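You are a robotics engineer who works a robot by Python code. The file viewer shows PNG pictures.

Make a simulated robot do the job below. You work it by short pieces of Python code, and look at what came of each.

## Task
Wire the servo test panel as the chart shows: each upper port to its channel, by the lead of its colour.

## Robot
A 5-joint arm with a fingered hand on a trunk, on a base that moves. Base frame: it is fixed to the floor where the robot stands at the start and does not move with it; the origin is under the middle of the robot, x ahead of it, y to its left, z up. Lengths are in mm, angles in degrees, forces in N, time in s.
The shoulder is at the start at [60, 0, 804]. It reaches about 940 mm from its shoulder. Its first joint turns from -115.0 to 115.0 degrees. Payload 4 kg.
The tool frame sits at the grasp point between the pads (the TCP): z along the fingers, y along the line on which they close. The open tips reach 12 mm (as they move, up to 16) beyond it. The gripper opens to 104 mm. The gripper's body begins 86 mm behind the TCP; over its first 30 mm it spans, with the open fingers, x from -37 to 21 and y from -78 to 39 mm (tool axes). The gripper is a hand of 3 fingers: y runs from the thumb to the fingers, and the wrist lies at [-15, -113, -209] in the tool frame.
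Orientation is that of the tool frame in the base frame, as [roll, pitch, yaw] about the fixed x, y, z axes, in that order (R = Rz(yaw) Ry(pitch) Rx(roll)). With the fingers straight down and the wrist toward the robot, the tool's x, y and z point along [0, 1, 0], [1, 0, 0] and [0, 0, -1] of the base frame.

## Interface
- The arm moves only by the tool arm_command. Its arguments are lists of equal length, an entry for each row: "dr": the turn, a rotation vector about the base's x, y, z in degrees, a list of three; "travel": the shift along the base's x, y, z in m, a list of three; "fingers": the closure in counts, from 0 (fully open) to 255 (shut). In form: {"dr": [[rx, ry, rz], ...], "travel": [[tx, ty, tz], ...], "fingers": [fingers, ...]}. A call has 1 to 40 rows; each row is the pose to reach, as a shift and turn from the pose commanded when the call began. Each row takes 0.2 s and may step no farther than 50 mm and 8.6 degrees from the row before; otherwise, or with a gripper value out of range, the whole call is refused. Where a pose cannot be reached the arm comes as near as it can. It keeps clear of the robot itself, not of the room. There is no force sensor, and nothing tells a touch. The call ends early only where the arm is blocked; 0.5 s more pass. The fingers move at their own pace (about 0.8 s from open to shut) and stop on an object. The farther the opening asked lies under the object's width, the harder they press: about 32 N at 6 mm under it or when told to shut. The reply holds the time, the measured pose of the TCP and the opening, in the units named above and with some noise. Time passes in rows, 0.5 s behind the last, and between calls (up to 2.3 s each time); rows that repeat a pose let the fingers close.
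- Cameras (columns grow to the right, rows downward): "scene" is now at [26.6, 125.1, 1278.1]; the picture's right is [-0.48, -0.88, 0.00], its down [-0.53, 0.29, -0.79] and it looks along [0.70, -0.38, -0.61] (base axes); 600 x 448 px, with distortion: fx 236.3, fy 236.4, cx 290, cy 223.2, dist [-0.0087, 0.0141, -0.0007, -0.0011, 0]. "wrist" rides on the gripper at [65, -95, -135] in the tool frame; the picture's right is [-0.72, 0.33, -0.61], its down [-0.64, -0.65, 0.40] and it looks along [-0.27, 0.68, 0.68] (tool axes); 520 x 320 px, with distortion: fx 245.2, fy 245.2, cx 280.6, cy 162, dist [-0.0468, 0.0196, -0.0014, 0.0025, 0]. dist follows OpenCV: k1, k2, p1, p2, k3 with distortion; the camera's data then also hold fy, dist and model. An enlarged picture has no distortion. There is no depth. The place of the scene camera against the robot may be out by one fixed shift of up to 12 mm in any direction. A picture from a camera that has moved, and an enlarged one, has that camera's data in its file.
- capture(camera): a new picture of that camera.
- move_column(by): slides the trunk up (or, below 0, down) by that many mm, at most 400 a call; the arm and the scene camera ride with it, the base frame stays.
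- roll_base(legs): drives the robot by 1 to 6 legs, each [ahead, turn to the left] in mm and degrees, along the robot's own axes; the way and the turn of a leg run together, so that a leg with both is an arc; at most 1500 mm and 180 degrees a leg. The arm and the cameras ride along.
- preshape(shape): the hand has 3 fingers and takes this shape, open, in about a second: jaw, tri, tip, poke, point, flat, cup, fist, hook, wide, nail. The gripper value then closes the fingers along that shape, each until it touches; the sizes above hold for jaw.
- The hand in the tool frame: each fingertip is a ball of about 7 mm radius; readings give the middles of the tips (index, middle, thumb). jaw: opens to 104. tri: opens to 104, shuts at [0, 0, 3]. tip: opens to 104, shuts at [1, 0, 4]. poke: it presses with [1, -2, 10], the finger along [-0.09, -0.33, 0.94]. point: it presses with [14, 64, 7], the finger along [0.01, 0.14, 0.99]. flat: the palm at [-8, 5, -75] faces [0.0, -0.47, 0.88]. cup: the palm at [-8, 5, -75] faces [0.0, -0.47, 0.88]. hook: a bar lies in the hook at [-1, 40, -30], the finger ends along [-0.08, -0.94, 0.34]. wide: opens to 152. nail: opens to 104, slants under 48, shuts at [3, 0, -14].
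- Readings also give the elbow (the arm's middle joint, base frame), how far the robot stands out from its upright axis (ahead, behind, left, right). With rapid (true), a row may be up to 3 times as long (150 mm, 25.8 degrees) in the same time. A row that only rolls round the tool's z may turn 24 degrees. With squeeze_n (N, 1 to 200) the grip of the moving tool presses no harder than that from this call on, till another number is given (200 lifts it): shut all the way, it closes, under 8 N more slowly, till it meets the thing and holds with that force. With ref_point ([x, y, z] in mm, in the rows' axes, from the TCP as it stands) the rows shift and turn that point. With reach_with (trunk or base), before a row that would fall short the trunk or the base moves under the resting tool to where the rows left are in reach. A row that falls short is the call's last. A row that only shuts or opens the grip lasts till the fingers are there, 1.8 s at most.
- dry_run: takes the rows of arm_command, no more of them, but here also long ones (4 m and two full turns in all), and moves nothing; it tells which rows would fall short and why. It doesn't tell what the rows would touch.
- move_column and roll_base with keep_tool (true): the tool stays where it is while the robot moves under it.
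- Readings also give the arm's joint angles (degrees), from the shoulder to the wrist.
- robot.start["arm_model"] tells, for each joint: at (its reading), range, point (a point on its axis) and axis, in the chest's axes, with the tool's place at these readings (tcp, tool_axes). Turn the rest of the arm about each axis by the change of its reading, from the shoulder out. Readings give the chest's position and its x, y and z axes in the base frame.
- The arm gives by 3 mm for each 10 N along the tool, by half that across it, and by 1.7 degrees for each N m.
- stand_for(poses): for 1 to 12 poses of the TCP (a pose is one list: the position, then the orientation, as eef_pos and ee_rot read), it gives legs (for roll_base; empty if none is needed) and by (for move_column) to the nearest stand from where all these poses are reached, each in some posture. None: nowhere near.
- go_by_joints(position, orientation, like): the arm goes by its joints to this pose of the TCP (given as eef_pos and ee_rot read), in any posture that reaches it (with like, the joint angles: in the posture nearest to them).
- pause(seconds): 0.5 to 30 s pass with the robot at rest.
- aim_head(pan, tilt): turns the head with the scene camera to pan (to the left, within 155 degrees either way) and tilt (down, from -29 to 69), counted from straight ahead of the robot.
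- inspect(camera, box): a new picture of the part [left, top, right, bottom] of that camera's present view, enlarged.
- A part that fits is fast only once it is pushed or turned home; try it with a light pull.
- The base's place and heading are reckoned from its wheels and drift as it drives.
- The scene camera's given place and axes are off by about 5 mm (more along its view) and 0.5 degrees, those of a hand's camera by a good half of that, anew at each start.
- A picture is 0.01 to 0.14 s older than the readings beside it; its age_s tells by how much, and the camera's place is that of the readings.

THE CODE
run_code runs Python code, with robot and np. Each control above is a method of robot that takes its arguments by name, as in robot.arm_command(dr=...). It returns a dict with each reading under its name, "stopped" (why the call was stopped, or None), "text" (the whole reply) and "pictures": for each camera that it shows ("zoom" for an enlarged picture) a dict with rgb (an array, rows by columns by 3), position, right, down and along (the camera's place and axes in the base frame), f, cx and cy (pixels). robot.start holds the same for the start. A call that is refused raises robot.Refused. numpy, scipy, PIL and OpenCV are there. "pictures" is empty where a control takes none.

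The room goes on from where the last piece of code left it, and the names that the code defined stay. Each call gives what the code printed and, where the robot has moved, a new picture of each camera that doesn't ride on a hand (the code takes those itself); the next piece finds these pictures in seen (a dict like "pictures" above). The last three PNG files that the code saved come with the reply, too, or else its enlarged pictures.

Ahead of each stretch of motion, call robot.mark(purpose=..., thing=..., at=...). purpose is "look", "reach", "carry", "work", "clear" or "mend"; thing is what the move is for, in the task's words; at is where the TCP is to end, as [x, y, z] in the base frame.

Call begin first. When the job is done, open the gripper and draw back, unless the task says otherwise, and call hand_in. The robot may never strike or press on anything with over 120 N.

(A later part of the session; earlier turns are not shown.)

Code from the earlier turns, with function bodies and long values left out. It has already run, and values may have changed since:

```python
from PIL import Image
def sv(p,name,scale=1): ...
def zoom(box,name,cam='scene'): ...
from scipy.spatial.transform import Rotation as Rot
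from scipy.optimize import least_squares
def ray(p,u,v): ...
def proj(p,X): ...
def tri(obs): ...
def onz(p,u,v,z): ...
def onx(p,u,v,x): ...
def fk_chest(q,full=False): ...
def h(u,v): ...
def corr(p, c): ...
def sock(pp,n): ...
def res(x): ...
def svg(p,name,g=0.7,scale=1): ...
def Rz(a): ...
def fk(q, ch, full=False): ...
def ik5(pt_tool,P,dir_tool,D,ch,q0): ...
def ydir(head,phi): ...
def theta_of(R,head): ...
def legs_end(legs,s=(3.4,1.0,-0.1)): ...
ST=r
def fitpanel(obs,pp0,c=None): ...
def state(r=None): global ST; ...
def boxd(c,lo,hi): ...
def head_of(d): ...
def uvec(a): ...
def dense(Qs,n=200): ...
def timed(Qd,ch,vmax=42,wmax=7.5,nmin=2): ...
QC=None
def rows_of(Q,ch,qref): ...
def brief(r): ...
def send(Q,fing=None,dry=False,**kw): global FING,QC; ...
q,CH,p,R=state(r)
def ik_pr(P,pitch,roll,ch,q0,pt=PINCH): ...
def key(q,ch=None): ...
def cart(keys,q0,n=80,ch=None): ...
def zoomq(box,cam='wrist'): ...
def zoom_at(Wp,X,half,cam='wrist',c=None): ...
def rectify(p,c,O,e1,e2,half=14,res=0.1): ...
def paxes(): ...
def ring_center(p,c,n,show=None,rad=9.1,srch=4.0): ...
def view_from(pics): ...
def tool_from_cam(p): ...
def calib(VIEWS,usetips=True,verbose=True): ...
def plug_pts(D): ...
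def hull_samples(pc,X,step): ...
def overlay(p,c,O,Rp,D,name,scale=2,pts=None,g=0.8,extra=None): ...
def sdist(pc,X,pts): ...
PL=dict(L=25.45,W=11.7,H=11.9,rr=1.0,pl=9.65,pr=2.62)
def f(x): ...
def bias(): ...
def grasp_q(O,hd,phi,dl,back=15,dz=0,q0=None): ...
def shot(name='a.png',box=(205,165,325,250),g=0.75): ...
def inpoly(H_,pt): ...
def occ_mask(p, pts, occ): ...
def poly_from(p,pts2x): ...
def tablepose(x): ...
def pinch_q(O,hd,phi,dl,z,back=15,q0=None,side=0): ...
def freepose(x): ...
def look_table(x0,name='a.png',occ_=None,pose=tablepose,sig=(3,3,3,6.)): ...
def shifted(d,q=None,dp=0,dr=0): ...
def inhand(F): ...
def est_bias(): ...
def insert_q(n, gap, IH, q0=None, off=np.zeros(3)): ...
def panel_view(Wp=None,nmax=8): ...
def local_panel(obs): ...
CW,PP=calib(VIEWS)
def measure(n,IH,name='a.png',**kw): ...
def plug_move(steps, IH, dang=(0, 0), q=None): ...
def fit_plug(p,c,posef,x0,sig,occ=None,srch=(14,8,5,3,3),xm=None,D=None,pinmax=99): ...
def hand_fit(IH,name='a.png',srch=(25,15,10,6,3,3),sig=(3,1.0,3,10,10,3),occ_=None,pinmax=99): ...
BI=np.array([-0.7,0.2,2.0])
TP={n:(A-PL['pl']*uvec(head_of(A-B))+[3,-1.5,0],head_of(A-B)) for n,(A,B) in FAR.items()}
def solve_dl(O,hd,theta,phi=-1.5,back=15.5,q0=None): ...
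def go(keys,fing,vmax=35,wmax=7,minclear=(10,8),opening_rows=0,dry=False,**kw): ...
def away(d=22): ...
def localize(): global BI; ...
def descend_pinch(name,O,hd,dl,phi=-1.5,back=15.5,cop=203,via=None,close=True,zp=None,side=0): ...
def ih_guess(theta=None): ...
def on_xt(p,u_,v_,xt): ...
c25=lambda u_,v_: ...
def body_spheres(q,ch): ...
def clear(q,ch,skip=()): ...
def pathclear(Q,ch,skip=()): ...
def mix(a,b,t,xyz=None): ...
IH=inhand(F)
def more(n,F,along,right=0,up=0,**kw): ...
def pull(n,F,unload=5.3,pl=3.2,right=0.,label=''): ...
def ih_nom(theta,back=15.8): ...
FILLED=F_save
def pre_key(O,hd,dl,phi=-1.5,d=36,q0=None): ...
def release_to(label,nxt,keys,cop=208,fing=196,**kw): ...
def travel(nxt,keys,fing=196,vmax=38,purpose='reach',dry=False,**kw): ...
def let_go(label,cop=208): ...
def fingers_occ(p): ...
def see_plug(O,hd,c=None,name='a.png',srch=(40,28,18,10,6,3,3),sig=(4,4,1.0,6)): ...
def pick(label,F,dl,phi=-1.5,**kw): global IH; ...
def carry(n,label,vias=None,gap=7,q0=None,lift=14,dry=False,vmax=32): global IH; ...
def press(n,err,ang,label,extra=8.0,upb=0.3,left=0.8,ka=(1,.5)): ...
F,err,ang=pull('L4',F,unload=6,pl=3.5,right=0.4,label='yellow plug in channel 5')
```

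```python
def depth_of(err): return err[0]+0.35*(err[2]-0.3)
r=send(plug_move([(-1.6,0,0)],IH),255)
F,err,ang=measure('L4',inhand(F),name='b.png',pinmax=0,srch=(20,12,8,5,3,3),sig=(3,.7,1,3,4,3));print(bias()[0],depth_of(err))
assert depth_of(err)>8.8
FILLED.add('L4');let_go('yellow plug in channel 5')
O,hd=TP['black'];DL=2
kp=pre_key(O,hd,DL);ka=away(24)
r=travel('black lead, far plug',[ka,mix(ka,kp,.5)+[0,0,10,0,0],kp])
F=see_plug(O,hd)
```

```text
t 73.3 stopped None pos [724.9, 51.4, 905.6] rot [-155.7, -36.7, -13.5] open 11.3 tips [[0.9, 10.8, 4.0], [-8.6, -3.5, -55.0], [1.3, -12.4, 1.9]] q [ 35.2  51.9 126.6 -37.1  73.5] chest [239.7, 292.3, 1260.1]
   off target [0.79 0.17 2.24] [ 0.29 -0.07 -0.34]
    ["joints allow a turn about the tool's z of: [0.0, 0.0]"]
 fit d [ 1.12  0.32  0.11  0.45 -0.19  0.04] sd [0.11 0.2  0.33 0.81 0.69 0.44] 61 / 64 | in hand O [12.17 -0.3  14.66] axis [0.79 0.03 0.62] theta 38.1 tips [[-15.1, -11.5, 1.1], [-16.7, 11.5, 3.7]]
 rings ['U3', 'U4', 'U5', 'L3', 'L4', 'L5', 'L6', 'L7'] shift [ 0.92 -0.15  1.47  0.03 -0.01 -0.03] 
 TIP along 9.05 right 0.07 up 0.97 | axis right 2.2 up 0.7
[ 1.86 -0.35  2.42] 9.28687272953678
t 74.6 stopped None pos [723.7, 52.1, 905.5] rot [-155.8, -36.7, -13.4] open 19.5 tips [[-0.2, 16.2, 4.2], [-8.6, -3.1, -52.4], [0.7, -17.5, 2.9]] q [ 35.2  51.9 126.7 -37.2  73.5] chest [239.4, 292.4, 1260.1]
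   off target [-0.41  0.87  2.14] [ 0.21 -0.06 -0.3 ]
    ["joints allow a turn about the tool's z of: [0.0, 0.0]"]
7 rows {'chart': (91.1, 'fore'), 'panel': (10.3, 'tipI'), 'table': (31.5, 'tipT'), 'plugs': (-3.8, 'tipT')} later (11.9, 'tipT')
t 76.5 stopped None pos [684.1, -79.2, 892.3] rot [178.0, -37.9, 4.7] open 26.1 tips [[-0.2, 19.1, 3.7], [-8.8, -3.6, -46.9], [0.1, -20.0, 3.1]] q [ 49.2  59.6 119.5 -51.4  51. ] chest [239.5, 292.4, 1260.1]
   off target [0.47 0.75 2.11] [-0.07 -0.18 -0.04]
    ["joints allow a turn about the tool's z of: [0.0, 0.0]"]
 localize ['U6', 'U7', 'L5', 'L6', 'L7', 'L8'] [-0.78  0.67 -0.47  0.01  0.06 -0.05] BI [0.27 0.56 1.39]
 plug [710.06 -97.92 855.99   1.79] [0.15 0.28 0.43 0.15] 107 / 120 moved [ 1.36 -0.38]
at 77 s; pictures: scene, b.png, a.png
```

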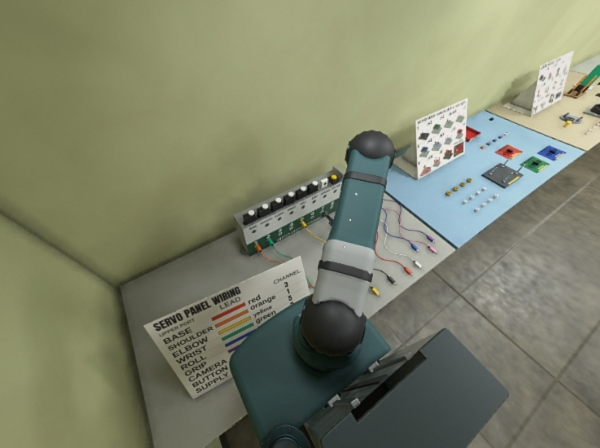

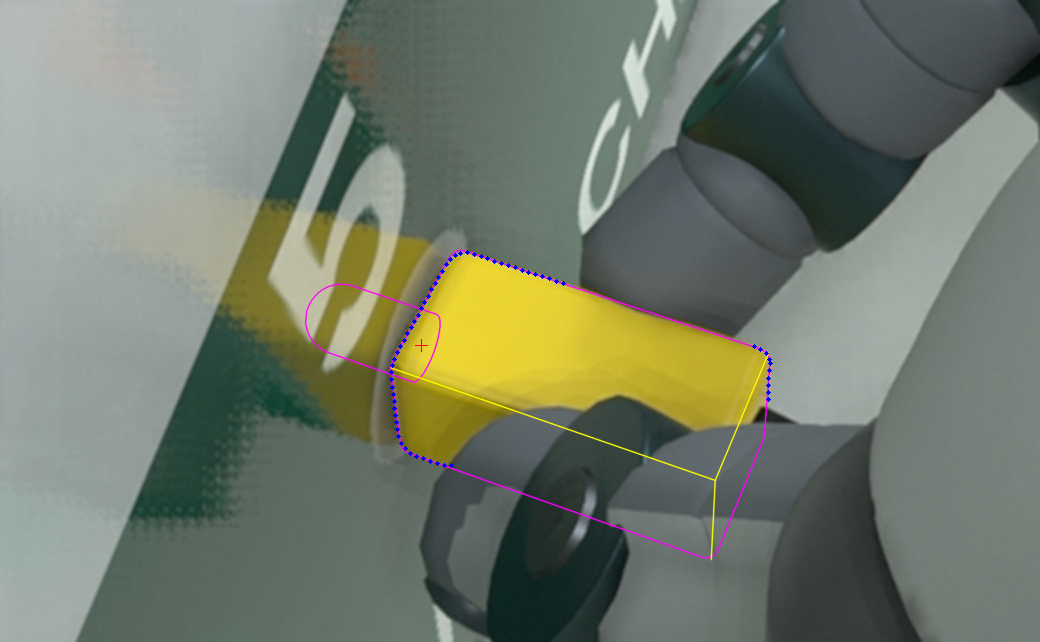

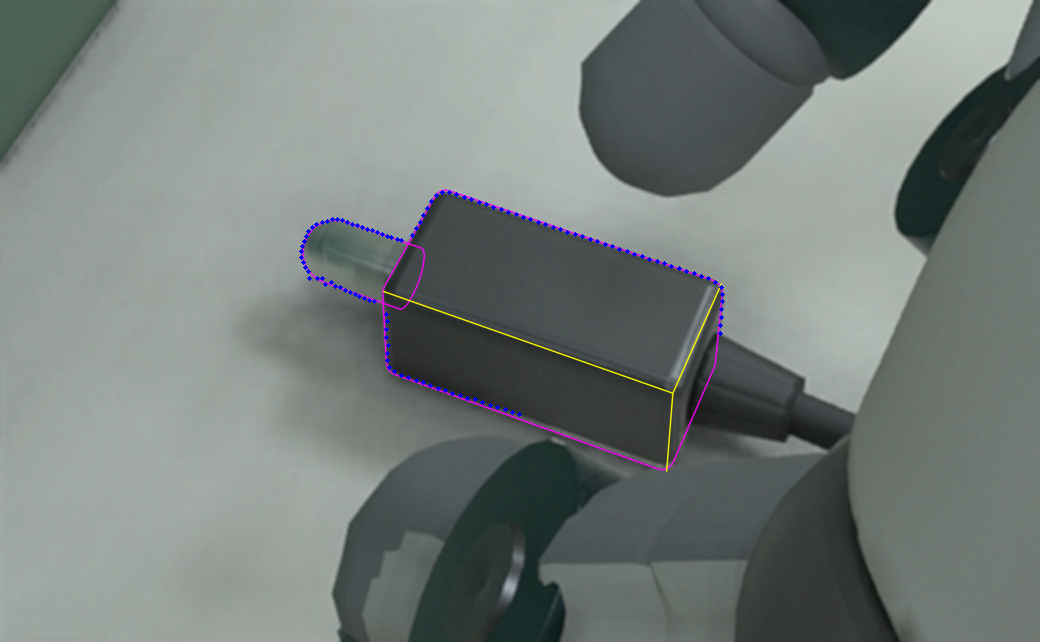

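```python
def held():
    T_=np.array(ST['fingertips']);return 19.5<T_[0][1]-T_[2][1]<28
F=pick('black lead, far plug',F,DL);Image.open('a.png').save('b.png')
assert held()
F,err,ang=carry('L7','black lead, far plug to channel 8')
```

```text
theta 36.3 dl 2.0 [ 49.87  64.9  112.49 -48.52  49.48]
{'chart': (144.9, 'fore'), 'panel': (47.7, 'tipI'), 'table': (2.6, 'tipT'), 'plugs': (101.3, 'thumb')}
t 79.3 stopped None pos [691.6, -98.2, 861.8] rot [178.2, -36.3, 4.9] open 15.8 tips [[1.0, 13.0, 2.8], [-7.4, -3.2, -54.2], [1.8, -11.7, 2.0]] q [ 49.8  64.7 112.6 -48.4  49.5] chest [241.0, 292.0, 1259.7]
   off target [-0.22  0.86  2.37] [ 0.05 -0.01  0.05]
    ["joints allow a turn about the tool's z of: [0.0, 0.0]"]
 fit d [ 0.53 -1.21 -0.16 -4.03 -1.86  2.14] sd [0.13 0.33 0.48 0.93 0.68 0.48] 98 / 101 | in hand O [11.9   0.9  15.01] axis [ 0.82 -0.02  0.57] theta 34.5 tips [[-16.1, -12.0, 3.4], [-15.5, 12.6, 5.6]]
 tip gap 24.7
5 rows {'chart': (158.7, 'fore'), 'panel': (26.7, 'tipI'), 'table': (-0.7, 'tipT'), 'plugs': (104.5, 'palm')}
t 81.0 stopped None pos [715.5, -113.0, 905.7] rot [-172.2, -34.1, -3.3] open 14.1 tips [[0.8, 12.1, 2.5], [-8.2, -0.9, -58.6], [0.6, -11.1, 1.3]] q [ 49.2  56.1 110.2 -30.   54.4] chest [241.1, 291.8, 1259.7]
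   off target [0.61 0.27 1.22] [-0.18  0.04  0.05]
    ["joints allow a turn about the tool's z of: [0.0, 0.0]"]
 fit d [-0.21  0.41  0.77 -1.47  0.73 -0.43] sd [0.1  0.27 0.45 0.84 0.65 0.41] 94 / 98 | in hand O [12.04  0.58 14.41] axis [ 0.82 -0.01  0.58] theta 35.2 tips [[-16.2, -11.6, 2.5], [-16.8, 11.5, 4.9]]
 rings ['U6', 'U7', 'U8', 'L6', 'L7', 'L8'] shift [ 0.95 -1.45  0.2  -0.08 -0.05  0.09] 
 TIP along -7.73 right 0.33 up 0.42 | axis right 0.2 up -0.6
at 81 s; pictures: scene, b.png, a.png
```

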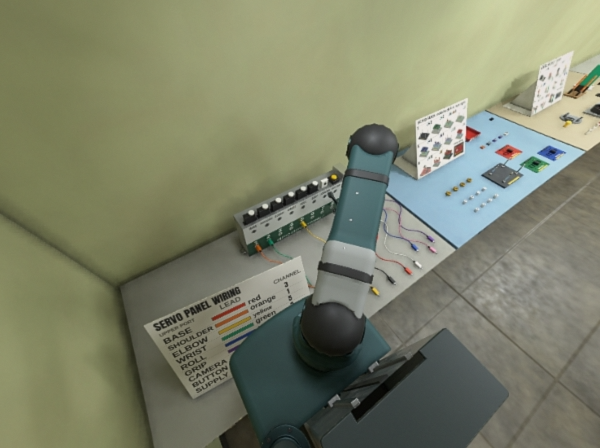

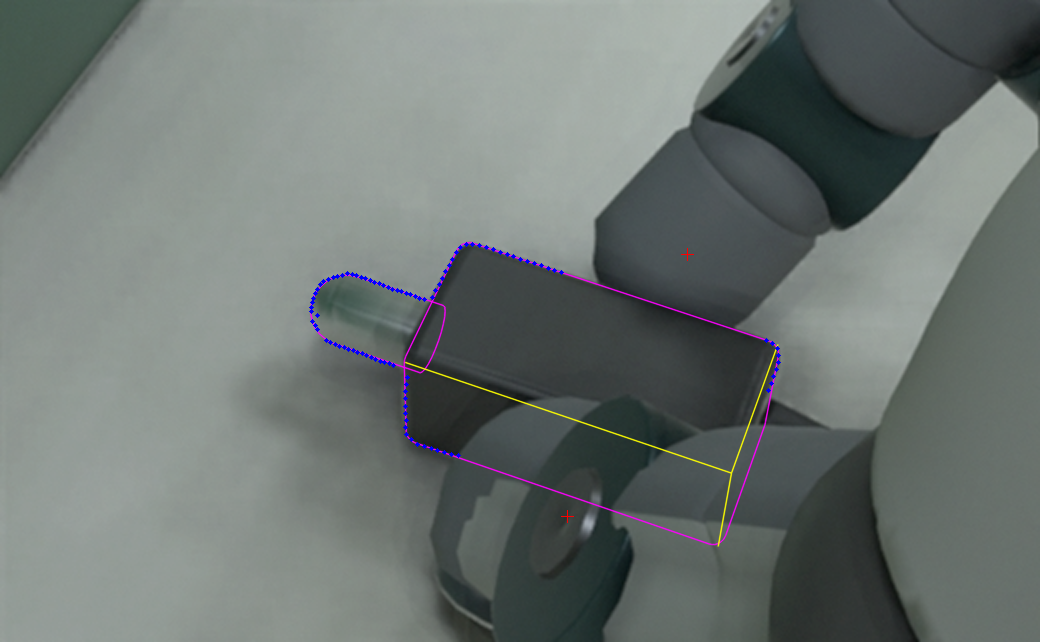

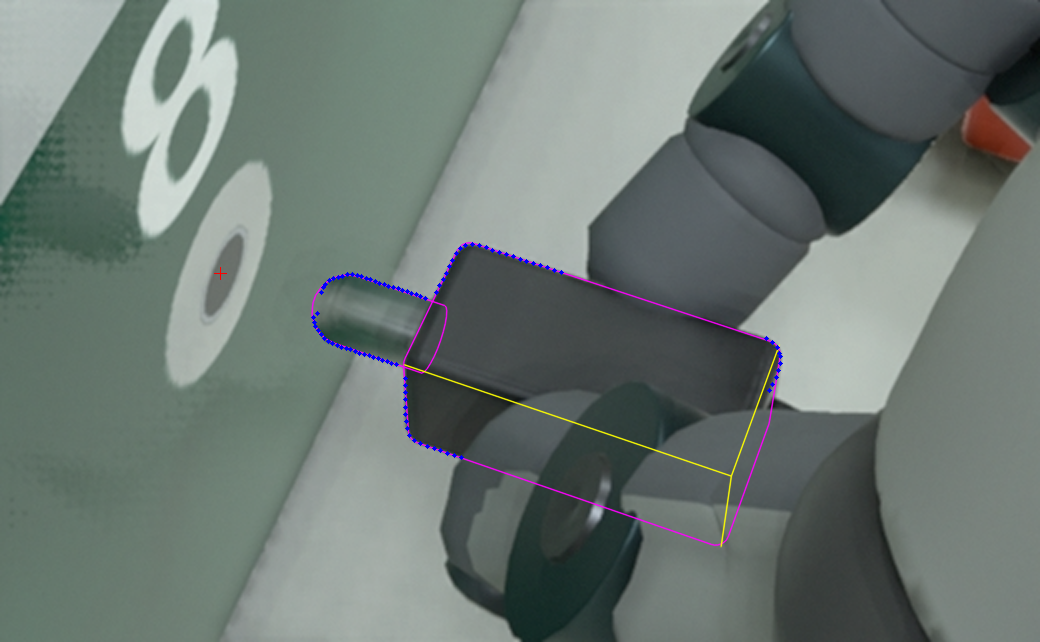

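```python
def seat(n,err,ang,label,**kw):
    F,e2,a2=press(n,err,ang,label,**kw);Image.open('a.png').save('b.png');d=depth_of(e2);print(' DEPTH',round(d,2))
    if d>9.0:
        F,e2,a2=pull(n,F,unload=6,pl=4.6,right=0.4,label=label.replace('into','in'));print(' DEPTH after pull',round(depth_of(e2),2))
    return F,e2,a2
F,err,ang=seat('L7',err,ang,'black plug into channel 8')
```

```text
t 83.0 stopped None pos [735.3, -111.7, 906.9] rot [-168.7, -34.1, -6.1] open 13.5 tips [[0.8, 12.1, 2.5], [-8.2, -0.9, -58.6], [0.3, -9.8, 2.0]] q [ 47.5  56.7 106.7 -25.1  57.5] chest [238.4, 292.7, 1258.9]
   off target [-4.64 -0.35  2.7 ] [-0.02  0.06 -0.45]
    ["joints allow a turn about the tool's z of: [0.0, 0.0]"]
 fit d [ 1.02 -0.48  0.64 -1.15  3.57 -0.01] sd [0.2  0.42 0.74 1.24 1.29 0.76] 29 / 44 | in hand O [11.48  1.09 14.34] axis [ 0.78 -0.    0.63] theta 38.8 tips [[-15.8, -11.1, 1.5], [-16.4, 10.7, 3.6]]
 rings ['U6', 'U7', 'U8', 'L8'] shift [ 1.61 -0.22  1.57  0.22 -0.01 -0.12] 
 TIP along 11.43 right 0.02 up -0.26 | axis right 0.8 up -3.8
 cam bias [-4.4  -0.65  2.6 ] free was [0.27 0.56 1.39]
 DEPTH 11.24
t 83.9 stopped None pos [733.4, -110.6, 906.8] rot [-169.5, -34.3, -5.3] open 12.3 tips [[0.8, 12.1, 2.5], [-8.2, -0.9, -58.6], [0.5, -9.5, 1.8]] q [ 47.8  56.6 107.3 -26.2  56.8] chest [239.7, 292.1, 1258.8]
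   off target [-0.56  1.31  2.6 ] [-0.09 -0.06 -0.11]
    ["joints allow a turn about the tool's z of: [0.0, 0.0]"]
t 84.8 stopped None pos [730.6, -111.7, 906.7] rot [-169.7, -34.3, -5.2] open 13.8 tips [[0.8, 11.9, 3.1], [-8.4, -2.8, -57.2], [3.3, -12.3, 2.2]] q [ 48.   56.6 107.8 -26.7  56.6] chest [240.0, 292.5, 1258.9]
   off target [1.24 0.33 2.5 ] [ 0.2  -0.03 -0.12]
    ["joints allow a turn about the tool's z of: [0.0, 0.0]"]
 fit d [ 2.51 -0.33  0.61 -3.09  1.83  2.59] sd [0.19 0.34 0.56 1.02 1.06 0.77] 33 / 56 | in hand O [13.46  0.75 15.84] axis [ 0.76 -0.04  0.65] theta 40.9 tips [[-18.4, -10.4, -0.2], [-16.0, 13.1, 5.6]]
 rings ['U6', 'U7', 'U8', 'L6', 'L8'] shift [ 0.74 -0.25  0.9   0.02 -0.02  0.03] 
 TIP along 10.10 right -1.03 up -1.34 | axis right -2.2 up -5.7
 cam bias [1.95 0.1  1.76]
 DEPTH after pull 9.53
at 85 s; pictures: scene, b.png, a.png
```

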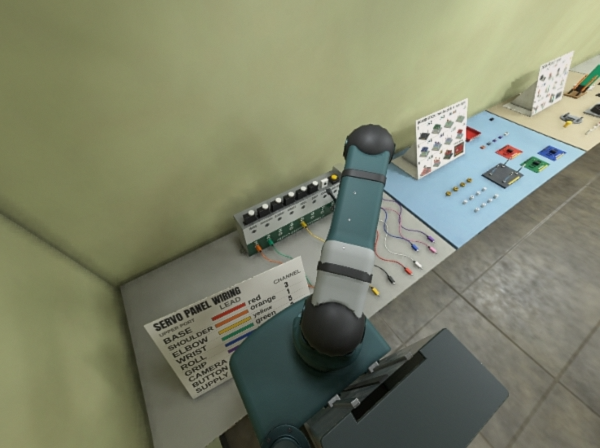

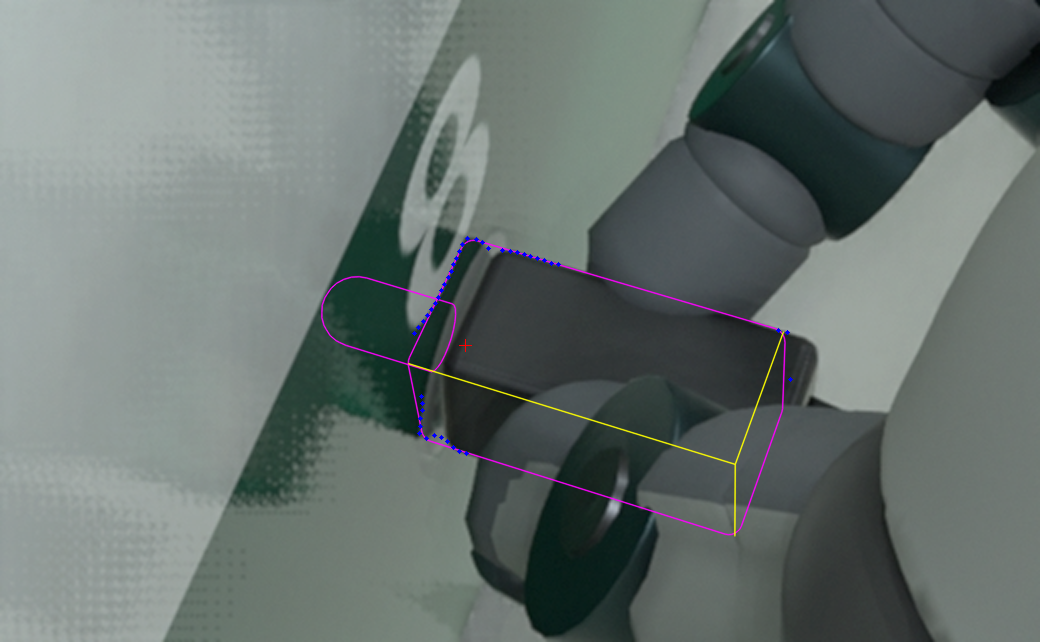

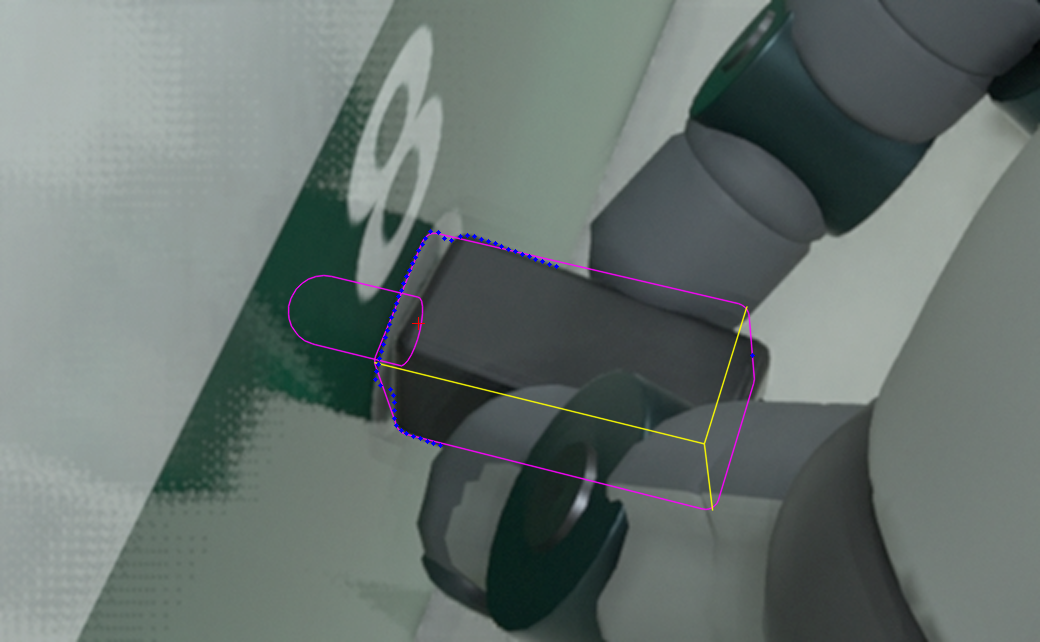

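```python
def seated(n,name='a.png',d0=9.3,srch=(8,5,3,3)):
    obs=panel_view();sk,s=local_panel(obs);u,e1,e2=paxes()
    k=zoomq((215,175,305,240));pt,Rt=tool_from_cam(k)
    R1=Rt@IH[1];zz_=R1[:,2]-u*(R1[:,2]@u);zz_/=np.linalg.norm(zz_);Rs=np.stack([u,np.cross(zz_,u),zz_],1)
    best=None
    for dd,yaw in ((d0,0),(d0,2.5),(d0,-2.5),(d0-1.5,0),(d0-3,0)):
        def pose(x): return sk(n)+(x[0]-PL['pl'])*u+x[1]*e1-x[2]*e2,Rs@Rot.from_rotvec(np.radians(x[3:])).as_matrix()
        F=fit_plug(k,CW,pose,[dd,0,0.3,0,0,yaw],np.array([3,.3,.3,4,2,3.]),fingers_occ(k),srch=srch,pinmax=0)
        if best is None or F['inl']>best['inl']: best=F
    F=best;F['pic']=k;ax=F['R'][:,0]
    print(' SEATED',n,'depth %.2f'%F['x'][0],F['x'][1:],F['inl'],'/',F['n'],'axis right %.1f up %.1f'%tuple(np.degrees([ax@e1,-ax@e2])),'cam bias',bias()[0])
    overlay(k,CW,F['O'],F['R'],PL,name,pts=F['pts'],extra=np.array([sk(n)]),g=0.65)
    return F
F=seated('L7')
```

```text
SEATED L7 depth 9.11 [-0.27  0.06  2.06 -0.96 -2.21] 60 / 61 axis right 2.3 up 0.7 cam bias [1.95 0.1  1.76]
at 85 s; pictures: a.png
```

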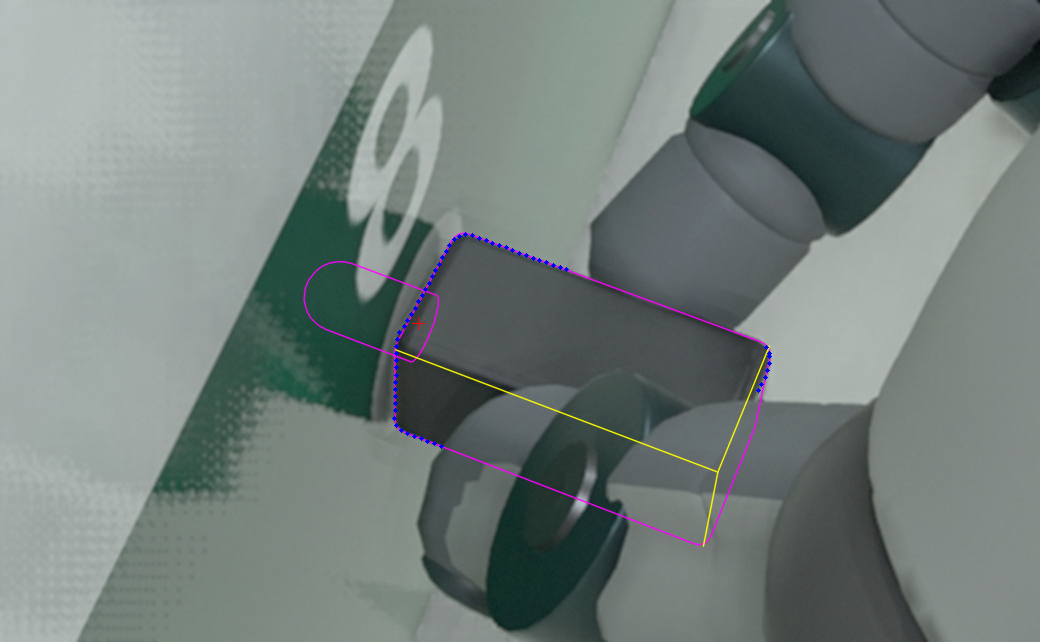

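```python
def press(n,err,ang,label,extra=8.0,upb=0.3,left=0.5,ka=(1,.5)):
    gap=-err[0];tot=gap+9.4+extra
    st=[a_ for a_ in (gap*.45,gap*.8,gap+1) if a_>1]+list(np.linspace(gap+1,tot,7)[1:])
    robot.mark(purpose='work',thing=label,at=(fk(QC,CH)[0]+[tot,0,0]).round().tolist())
    steps=[(a_,-err[1]-left*np.clip((a_-gap-4)/8,0,1),upb-err[2]) for a_ in st]
    send(plug_move(steps,IH,dang=(-ang[0]*ka[0]+0.3,-ang[1]*ka[1])),255)
    return seated(n,'b.png')
def pull(n,unload=6,pl=4.6,right=0.6,label=''):
    robot.mark(purpose='work',thing=label+' (light pull)',at=(fk(QC,CH)[0]+[-unload-pl,0,0]).round().tolist())
    send(plug_move([(-unload*.5,right*.5,0),(-unload,right,0)],IH),255)
    send(plug_move([(-pl*.5,0,0),(-pl,0,0)],IH),255,squeeze_n=4)
    return seated(n)
def seat(n,err,ang,label,**kw):
    F=press(n,err,ang,label,**kw)
    if F['x'][0]>8.95 and F['inl']>0.8*F['n']: F=pull(n,label=label.replace('into','in'))
    else: print('NOT HOME YET')
    return F
FILLED.add('L7');let_go('black plug in channel 8')
O,hd=TP['red'];DL=-1.5
kp=pre_key(O,hd,DL);ka=away(24)
r=travel('red lead, far plug',[ka,mix(ka,kp,.5)+[0,-4,8,0,0],kp])
F=see_plug(O,hd)
W=robot.capture(camera='wrist')['pictures']['wrist'];svg(W,'w.png',0.8,2)
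```

```text
t 85.9 stopped None pos [728.8, -110.8, 905.8] rot [-169.5, -34.2, -5.4] open 20.5 tips [[0.9, 15.1, 3.9], [-9.4, -4.2, -53.2], [1.7, -17.3, 2.5]] q [ 48.   56.5 107.9 -26.7  56.6] chest [239.8, 292.4, 1258.8]
   off target [-0.56  1.23  1.6 ] [ 0.37  0.05 -0.21]
    ["joints allow a turn about the tool's z of: [0.0, 0.0]"]
5 rows {'chart': (181.6, 'upper'), 'panel': (11.1, 'tipI'), 'table': (31.9, 'tipT'), 'plugs': (-4.2, 'tipI')} later (8.7, 'tipI')
t 87.4 stopped None pos [678.7, -165.1, 891.7] rot [178.1, -33.7, 1.6] open 24.1 tips [[0.5, 18.7, 4.6], [-9.7, -3.8, -47.2], [-0.9, -20.3, 2.3]] q [ 55.   60.6 107.5 -37.8  46.8] chest [239.8, 292.4, 1258.8]
   off target [-1.12  0.73  1.1 ] [-0.08  0.07  0.07]
    ["joints allow a turn about the tool's z of: [0.0, 0.0]"]
 localize ['U7', 'U8', 'L8'] [-0.97 -0.77 -0.17 -0.03 -0.02 -0.15] BI [-0.28 -0.72  0.74]
 plug [ 703.56 -182.74  856.29    1.86] [0.11 0.27 0.42 0.15] 113 / 117 moved [1.89 0.06]
at 87 s; pictures: scene, a.png, w.png
```

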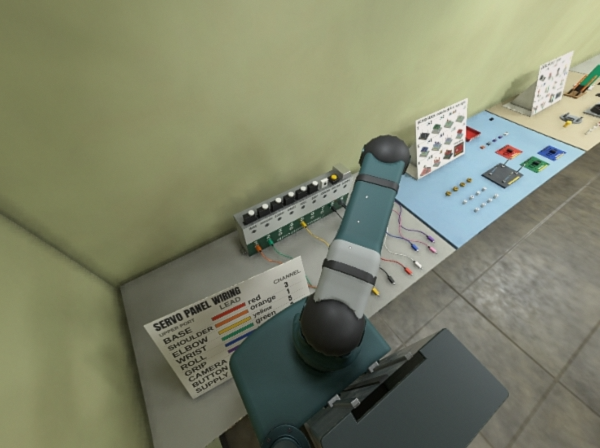

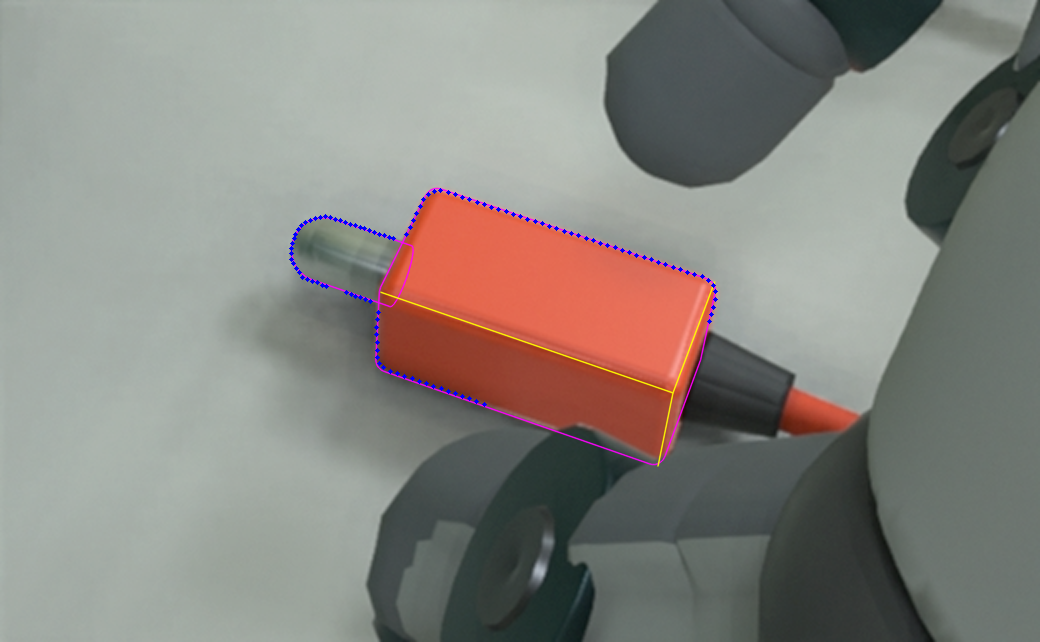

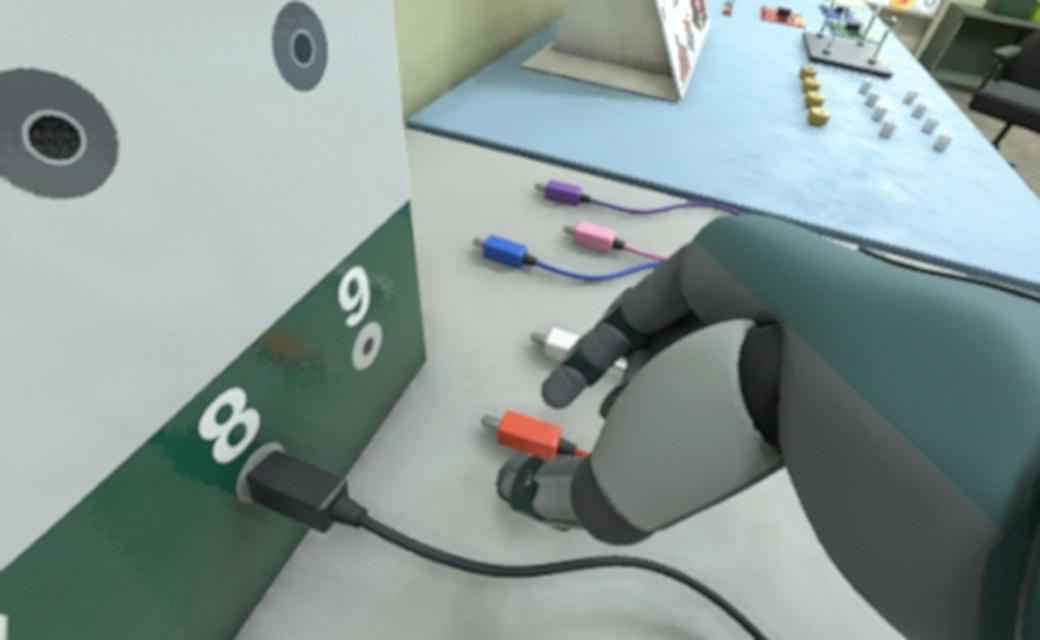

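```python
F=pick('red lead, far plug',F,DL);Image.open('a.png').save('b.png')
assert held()
F,err,ang=carry('L2','red lead, far plug to channel 3',vias=[(.1,[690,-160,925]),(.3,[698,-95,950]),(.75,[704,70,950]),(.95,[707,150,925])],q0=np.array([23,48,132,-31,85.]),vmax=36)
```

```text
theta 33.3 dl -1.5 [ 55.36  66.24 100.88 -36.49  46.38]
{'chart': (174.3, 'upper'), 'panel': (57.1, 'tipI'), 'table': (3.1, 'tipT'), 'plugs': (39.0, 'ipT')}
t 89.8 stopped None pos [685.2, -181.6, 862.2] rot [178.1, -33.5, 1.2] open 17.8 tips [[0.8, 13.1, 2.7], [-9.3, -4.1, -54.4], [1.0, -12.0, 2.0]] q [ 55.4  66.2 101.  -36.5  46.6] chest [239.8, 292.5, 1258.8]
   off target [-0.81  0.87  2.  ] [-0.08 -0.18 -0.2 ]
    ["joints allow a turn about the tool's z of: [0.0, 0.0]"]
 fit d [-0.32 -0.07  1.18 -5.24 -0.01  1.7 ] sd [0.07 0.22 0.33 0.85 0.54 0.37] 98 / 100 | in hand O [12.28 -0.65 13.19] axis [ 0.83 -0.05  0.55] theta 33.3 tips [[-16.0, -13.2, 1.6], [-15.0, 11.8, 3.9]]
 tip gap 25.1
14 rows {'chart': (50.7, 'fore'), 'panel': (24.7, 'tipT'), 'table': (0.0, 'tipT'), 'plugs': (35.1, 'tipT')}
t 93.3 stopped None pos [705.7, 161.4, 905.7] rot [-145.1, -27.0, -18.5] open 13.9 tips [[0.7, 12.1, 2.3], [-8.1, -1.7, -58.7], [1.5, -10.4, 1.9]] q [ 24.   47.  133.6 -27.7  86. ] chest [239.8, 292.6, 1258.8]
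   off target [-0.97  1.3   2.56] [-0.15 -0.06  0.06]
    ["joints allow a turn about the tool's z of: [20.0, 0.0]"]
 fit d [ 0.36 -0.07 -0.81 -0.24 -0.71  0.75] sd [0.07 0.19 0.35 0.82 0.65 0.39] 100 / 104 | in hand O [12.22 -0.76 13.9 ] axis [ 0.84 -0.06  0.54] theta 32.7 tips [[-16.7, -12.1, 2.7], [-14.9, 10.2, 5.0]]
 rings ['U2', 'U3', 'L2', 'L3', 'L5'] shift [-0.11  0.63  1.13 -0.02  0.03 -0.04] 
 TIP along -6.44 right -1.84 up 0.18 | axis right -0.5 up 1.1
at 93 s; pictures: scene, b.png, a.png
```

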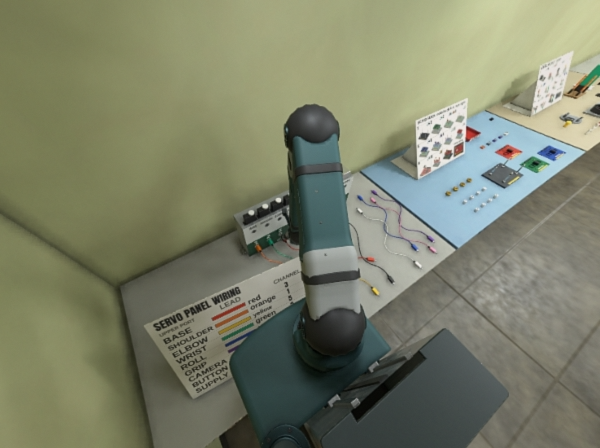

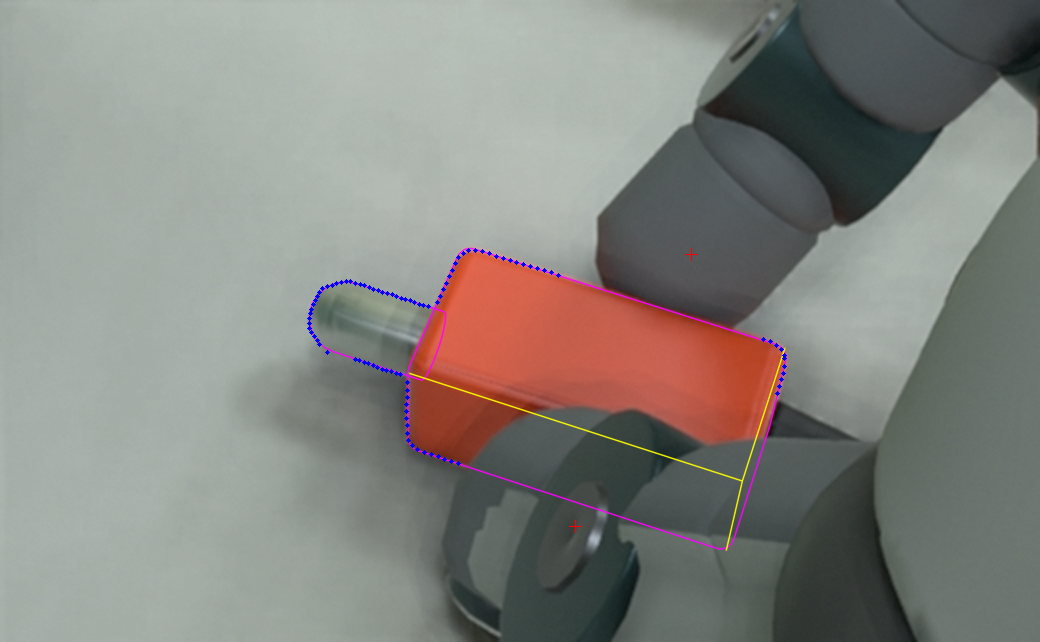

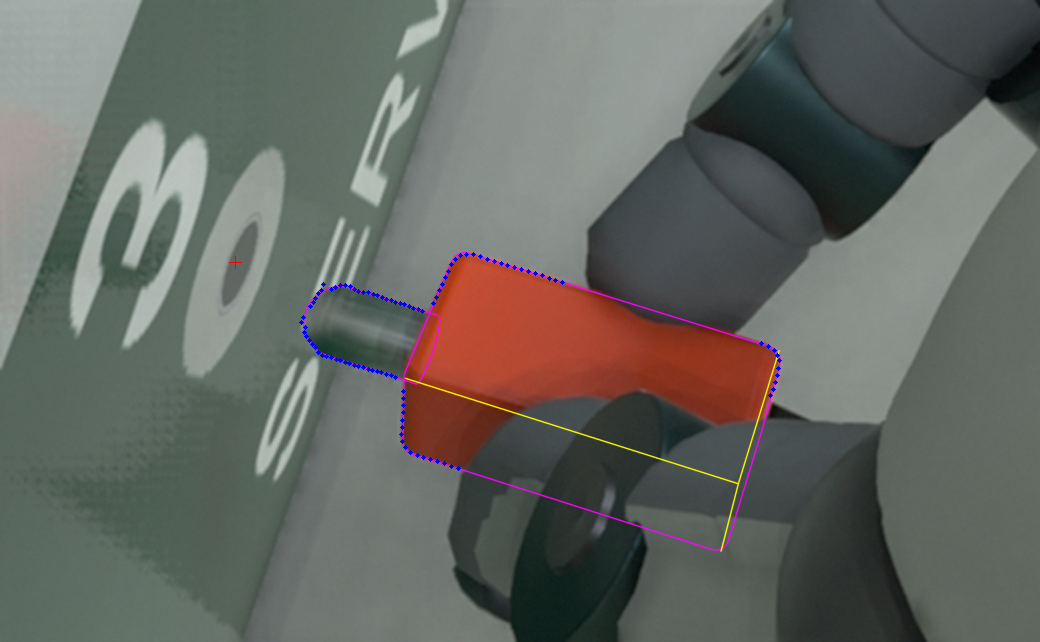

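```python
F=seat('L2',err,ang,'red plug into channel 3',left=0.9)
```

```text
t 95.3 stopped None pos [724.3, 161.0, 905.9] rot [-143.9, -25.5, -19.8] open 13.8 tips [[0.8, 10.4, 3.2], [-8.1, -1.7, -58.7], [-1.3, -10.4, 2.4]] q [ 23.   47.  129.8 -22.2  88.1] chest [238.5, 291.7, 1259.5]
   off target [-6.22  0.72  2.44] [0.01 0.42 0.07]
    ["joints allow a turn about the tool's z of: [10.0, -10.0]"]
 SEATED L2 depth 9.14 [0.   0.31 0.28 0.24 0.65] 55 / 55 axis right -0.7 up 0.1 cam bias [-5.85 -0.12  2.1 ]
t 96.1 stopped None pos [722.9, 161.1, 905.9] rot [-144.0, -25.6, -19.6] open 13.8 tips [[0.8, 10.4, 3.2], [-8.1, -1.7, -58.7], [0.5, -9.8, 1.9]] q [ 23.2  46.9 130.2 -22.8  87.9] chest [239.4, 294.2, 1259.6]
   off target [-1.65  1.62  2.43] [0.1  0.36 0.23]
    ["joints allow a turn about the tool's z of: [10.0, -10.0]"]
t 97.0 stopped None pos [719.9, 158.7, 906.9] rot [-144.0, -25.8, -19.9] open 11.6 tips [[1.0, 11.8, 4.4], [-7.6, -2.7, -57.3], [1.7, -12.4, 2.7]] q [ 23.4  46.9 130.8 -23.5  87.7] chest [239.7, 294.2, 1259.6]
   off target [-0.05 -0.63  3.43] [ 0.17  0.17 -0.07]
    ["joints allow a turn about the tool's z of: [10.0, 0.0]"]
 SEATED L2 depth 9.40 [-0.02  0.28  0.93 -0.22 -0.04] 64 / 65 axis right 0.1 up 0.2 cam bias [1.51 0.2  3.07]
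at 97 s; pictures: scene, b.png, a.png
```

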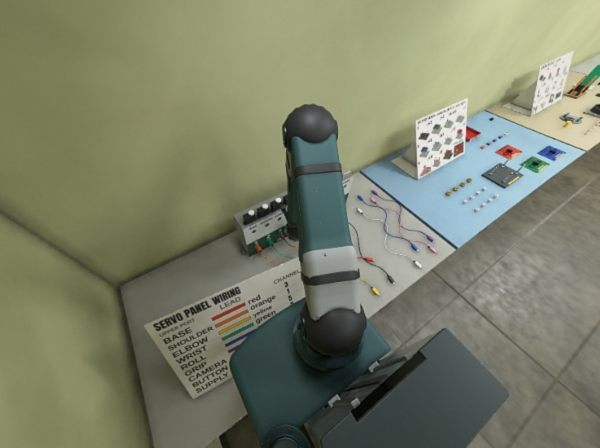

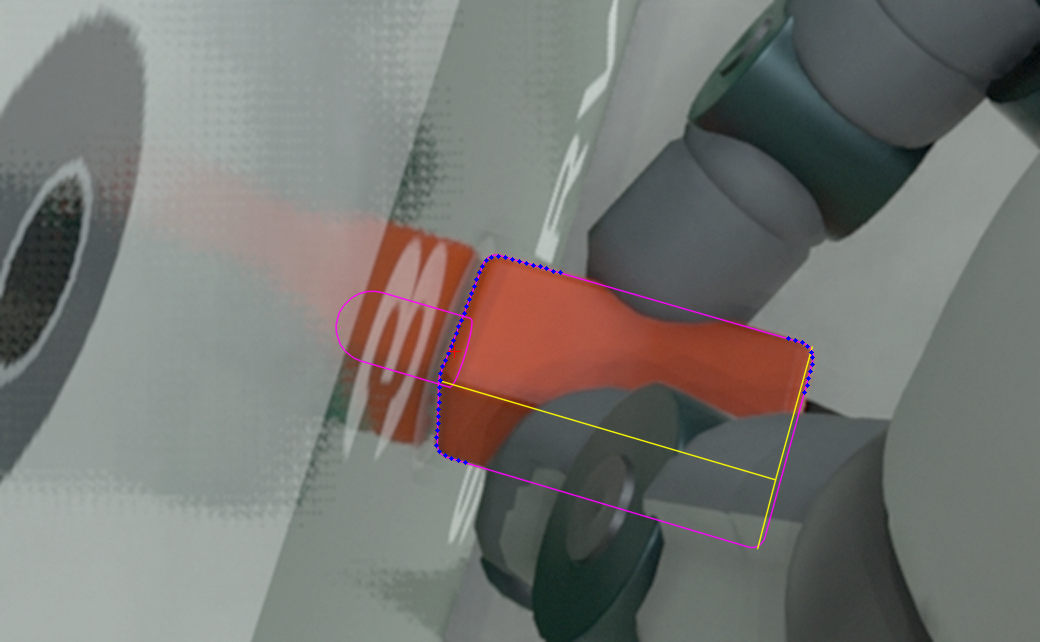

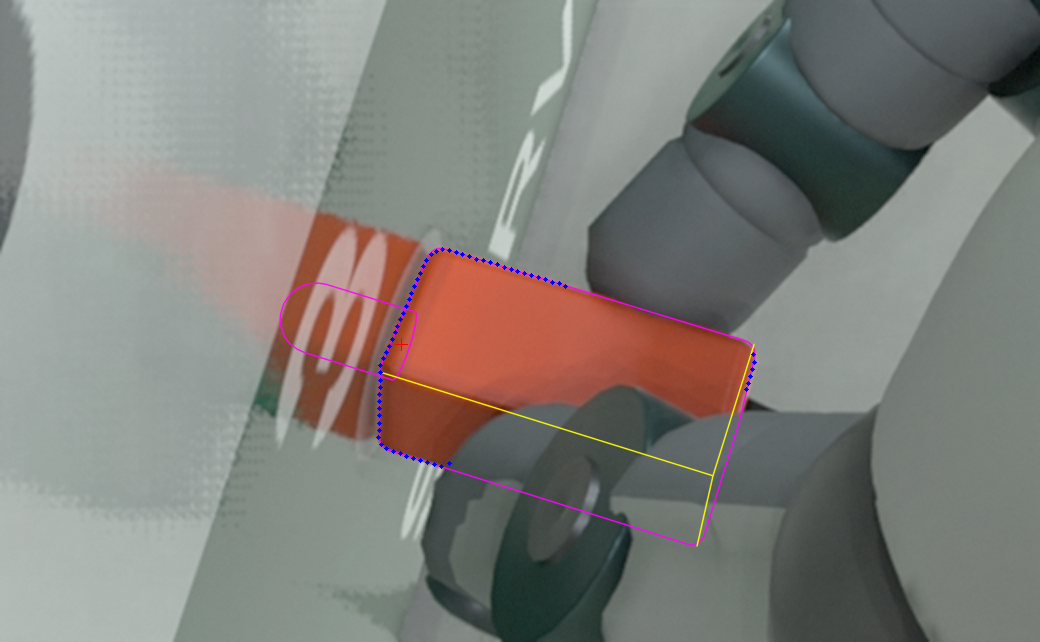

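```python
def localize(minr=2):
    global BI
    obs=panel_view()
    if len(obs)<minr:
        # no rings in view: blend the two noisy readings with the known steady offset
        Wp=robot.capture(camera='wrist')['pictures']['wrist'];pt,Rt=tool_from_cam(Wp);pm=fk(QC,CH)[0]
        BI=0.5*BI+0.25*(pt-pm)+0.25*(state()[2]-pm);print(' no rings; BI',BI)
        return CW+np.r_[pm+BI-pt,np.zeros(6)]
    def f(x):
        c=CW+np.r_[x[:3],0,0,0,x[3:]];out=[]
        for p,n,u_,v_ in obs: out+=list((proj(corr(p,c),sock(PP,n))[0]-(u_,v_))/(0.25+p['f']*0.0003))
        return np.r_[out,x[:3]/2,x[3:]/0.1]
    s=least_squares(f,np.zeros(6),loss='soft_l1');c=CW+np.r_[s.x[:3],0,0,0,s.x[3:]]
    pt,Rt=tool_from_cam(obs[0][0]);pc=corr(obs[0][0],c);p0=corr(obs[0][0],CW)
    B0=np.stack([p0['right'],p0['down'],p0['along']],1);B1=np.stack([pc['right'],pc['down'],pc['along']],1)
    ptt=pc['position']+B1@B0.T@(pt-p0['position'])
    BI=ptt-fk(QC,CH)[0];print(' localize',[o[1] for o in obs],s.x,'BI',BI)
    return c
FILLED.add('L2');let_go('red plug in channel 3')
O,hd=TP['white'];DL=-2.5;PHI=-3
kp=pre_key(O,hd,DL,PHI);ka=away(24)
r=travel('white lead, far plug',[ka,mix(ka,kp,.3,[700,60,948]),mix(ka,kp,.8,[692,-130,945]),kp])
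F=see_plug(O,hd)
W=robot.capture(camera='wrist')['pictures']['wrist'];svg(W,'w.png',0.8,2)
```

```text
t 98.1 stopped None pos [719.9, 159.5, 905.2] rot [-144.2, -25.6, -19.7] open 20.4 tips [[1.1, 15.5, 3.9], [-8.4, -4.9, -51.4], [1.2, -17.3, 3.0]] q [ 23.4  46.9 130.9 -23.5  87.7] chest [239.5, 294.2, 1259.6]
   off target [-0.05  0.17  1.73] [0.07 0.42 0.04]
    ["joints allow a turn about the tool's z of: [10.0, 0.0]"]
14 rows {'chart': (59.6, 'fore'), 'panel': (10.8, 'tipT'), 'table': (32.5, 'tipT'), 'plugs': (-4.4, 'tipT')} later (35.2, 'tipI')
t 101.3 stopped None pos [681.2, -219.2, 891.0] rot [176.4, -34.9, -0.1] open 25.3 tips [[0.5, 18.8, 3.9], [-8.9, -3.8, -47.3], [0.2, -19.7, 2.9]] q [ 57.6  63.7  99.1 -34.3  46.8] chest [239.5, 294.0, 1259.7]
   off target [0.26 0.08 0.28] [ 0.04 -0.16  0.11]
    ["joints allow a turn about the tool's z of: [0.0, 0.0]"]
 localize ['U8', 'L8'] [-0.64  0.28 -1.03 -0.03 -0.02  0.01] BI [0.1  0.83 0.42]
 plug [ 702.68 -238.58  856.82    0.  ] [0.1  0.29 0.42 0.15] 116 / 119 moved [0.8  0.48]
at 101 s; pictures: scene, a.png, w.png
```

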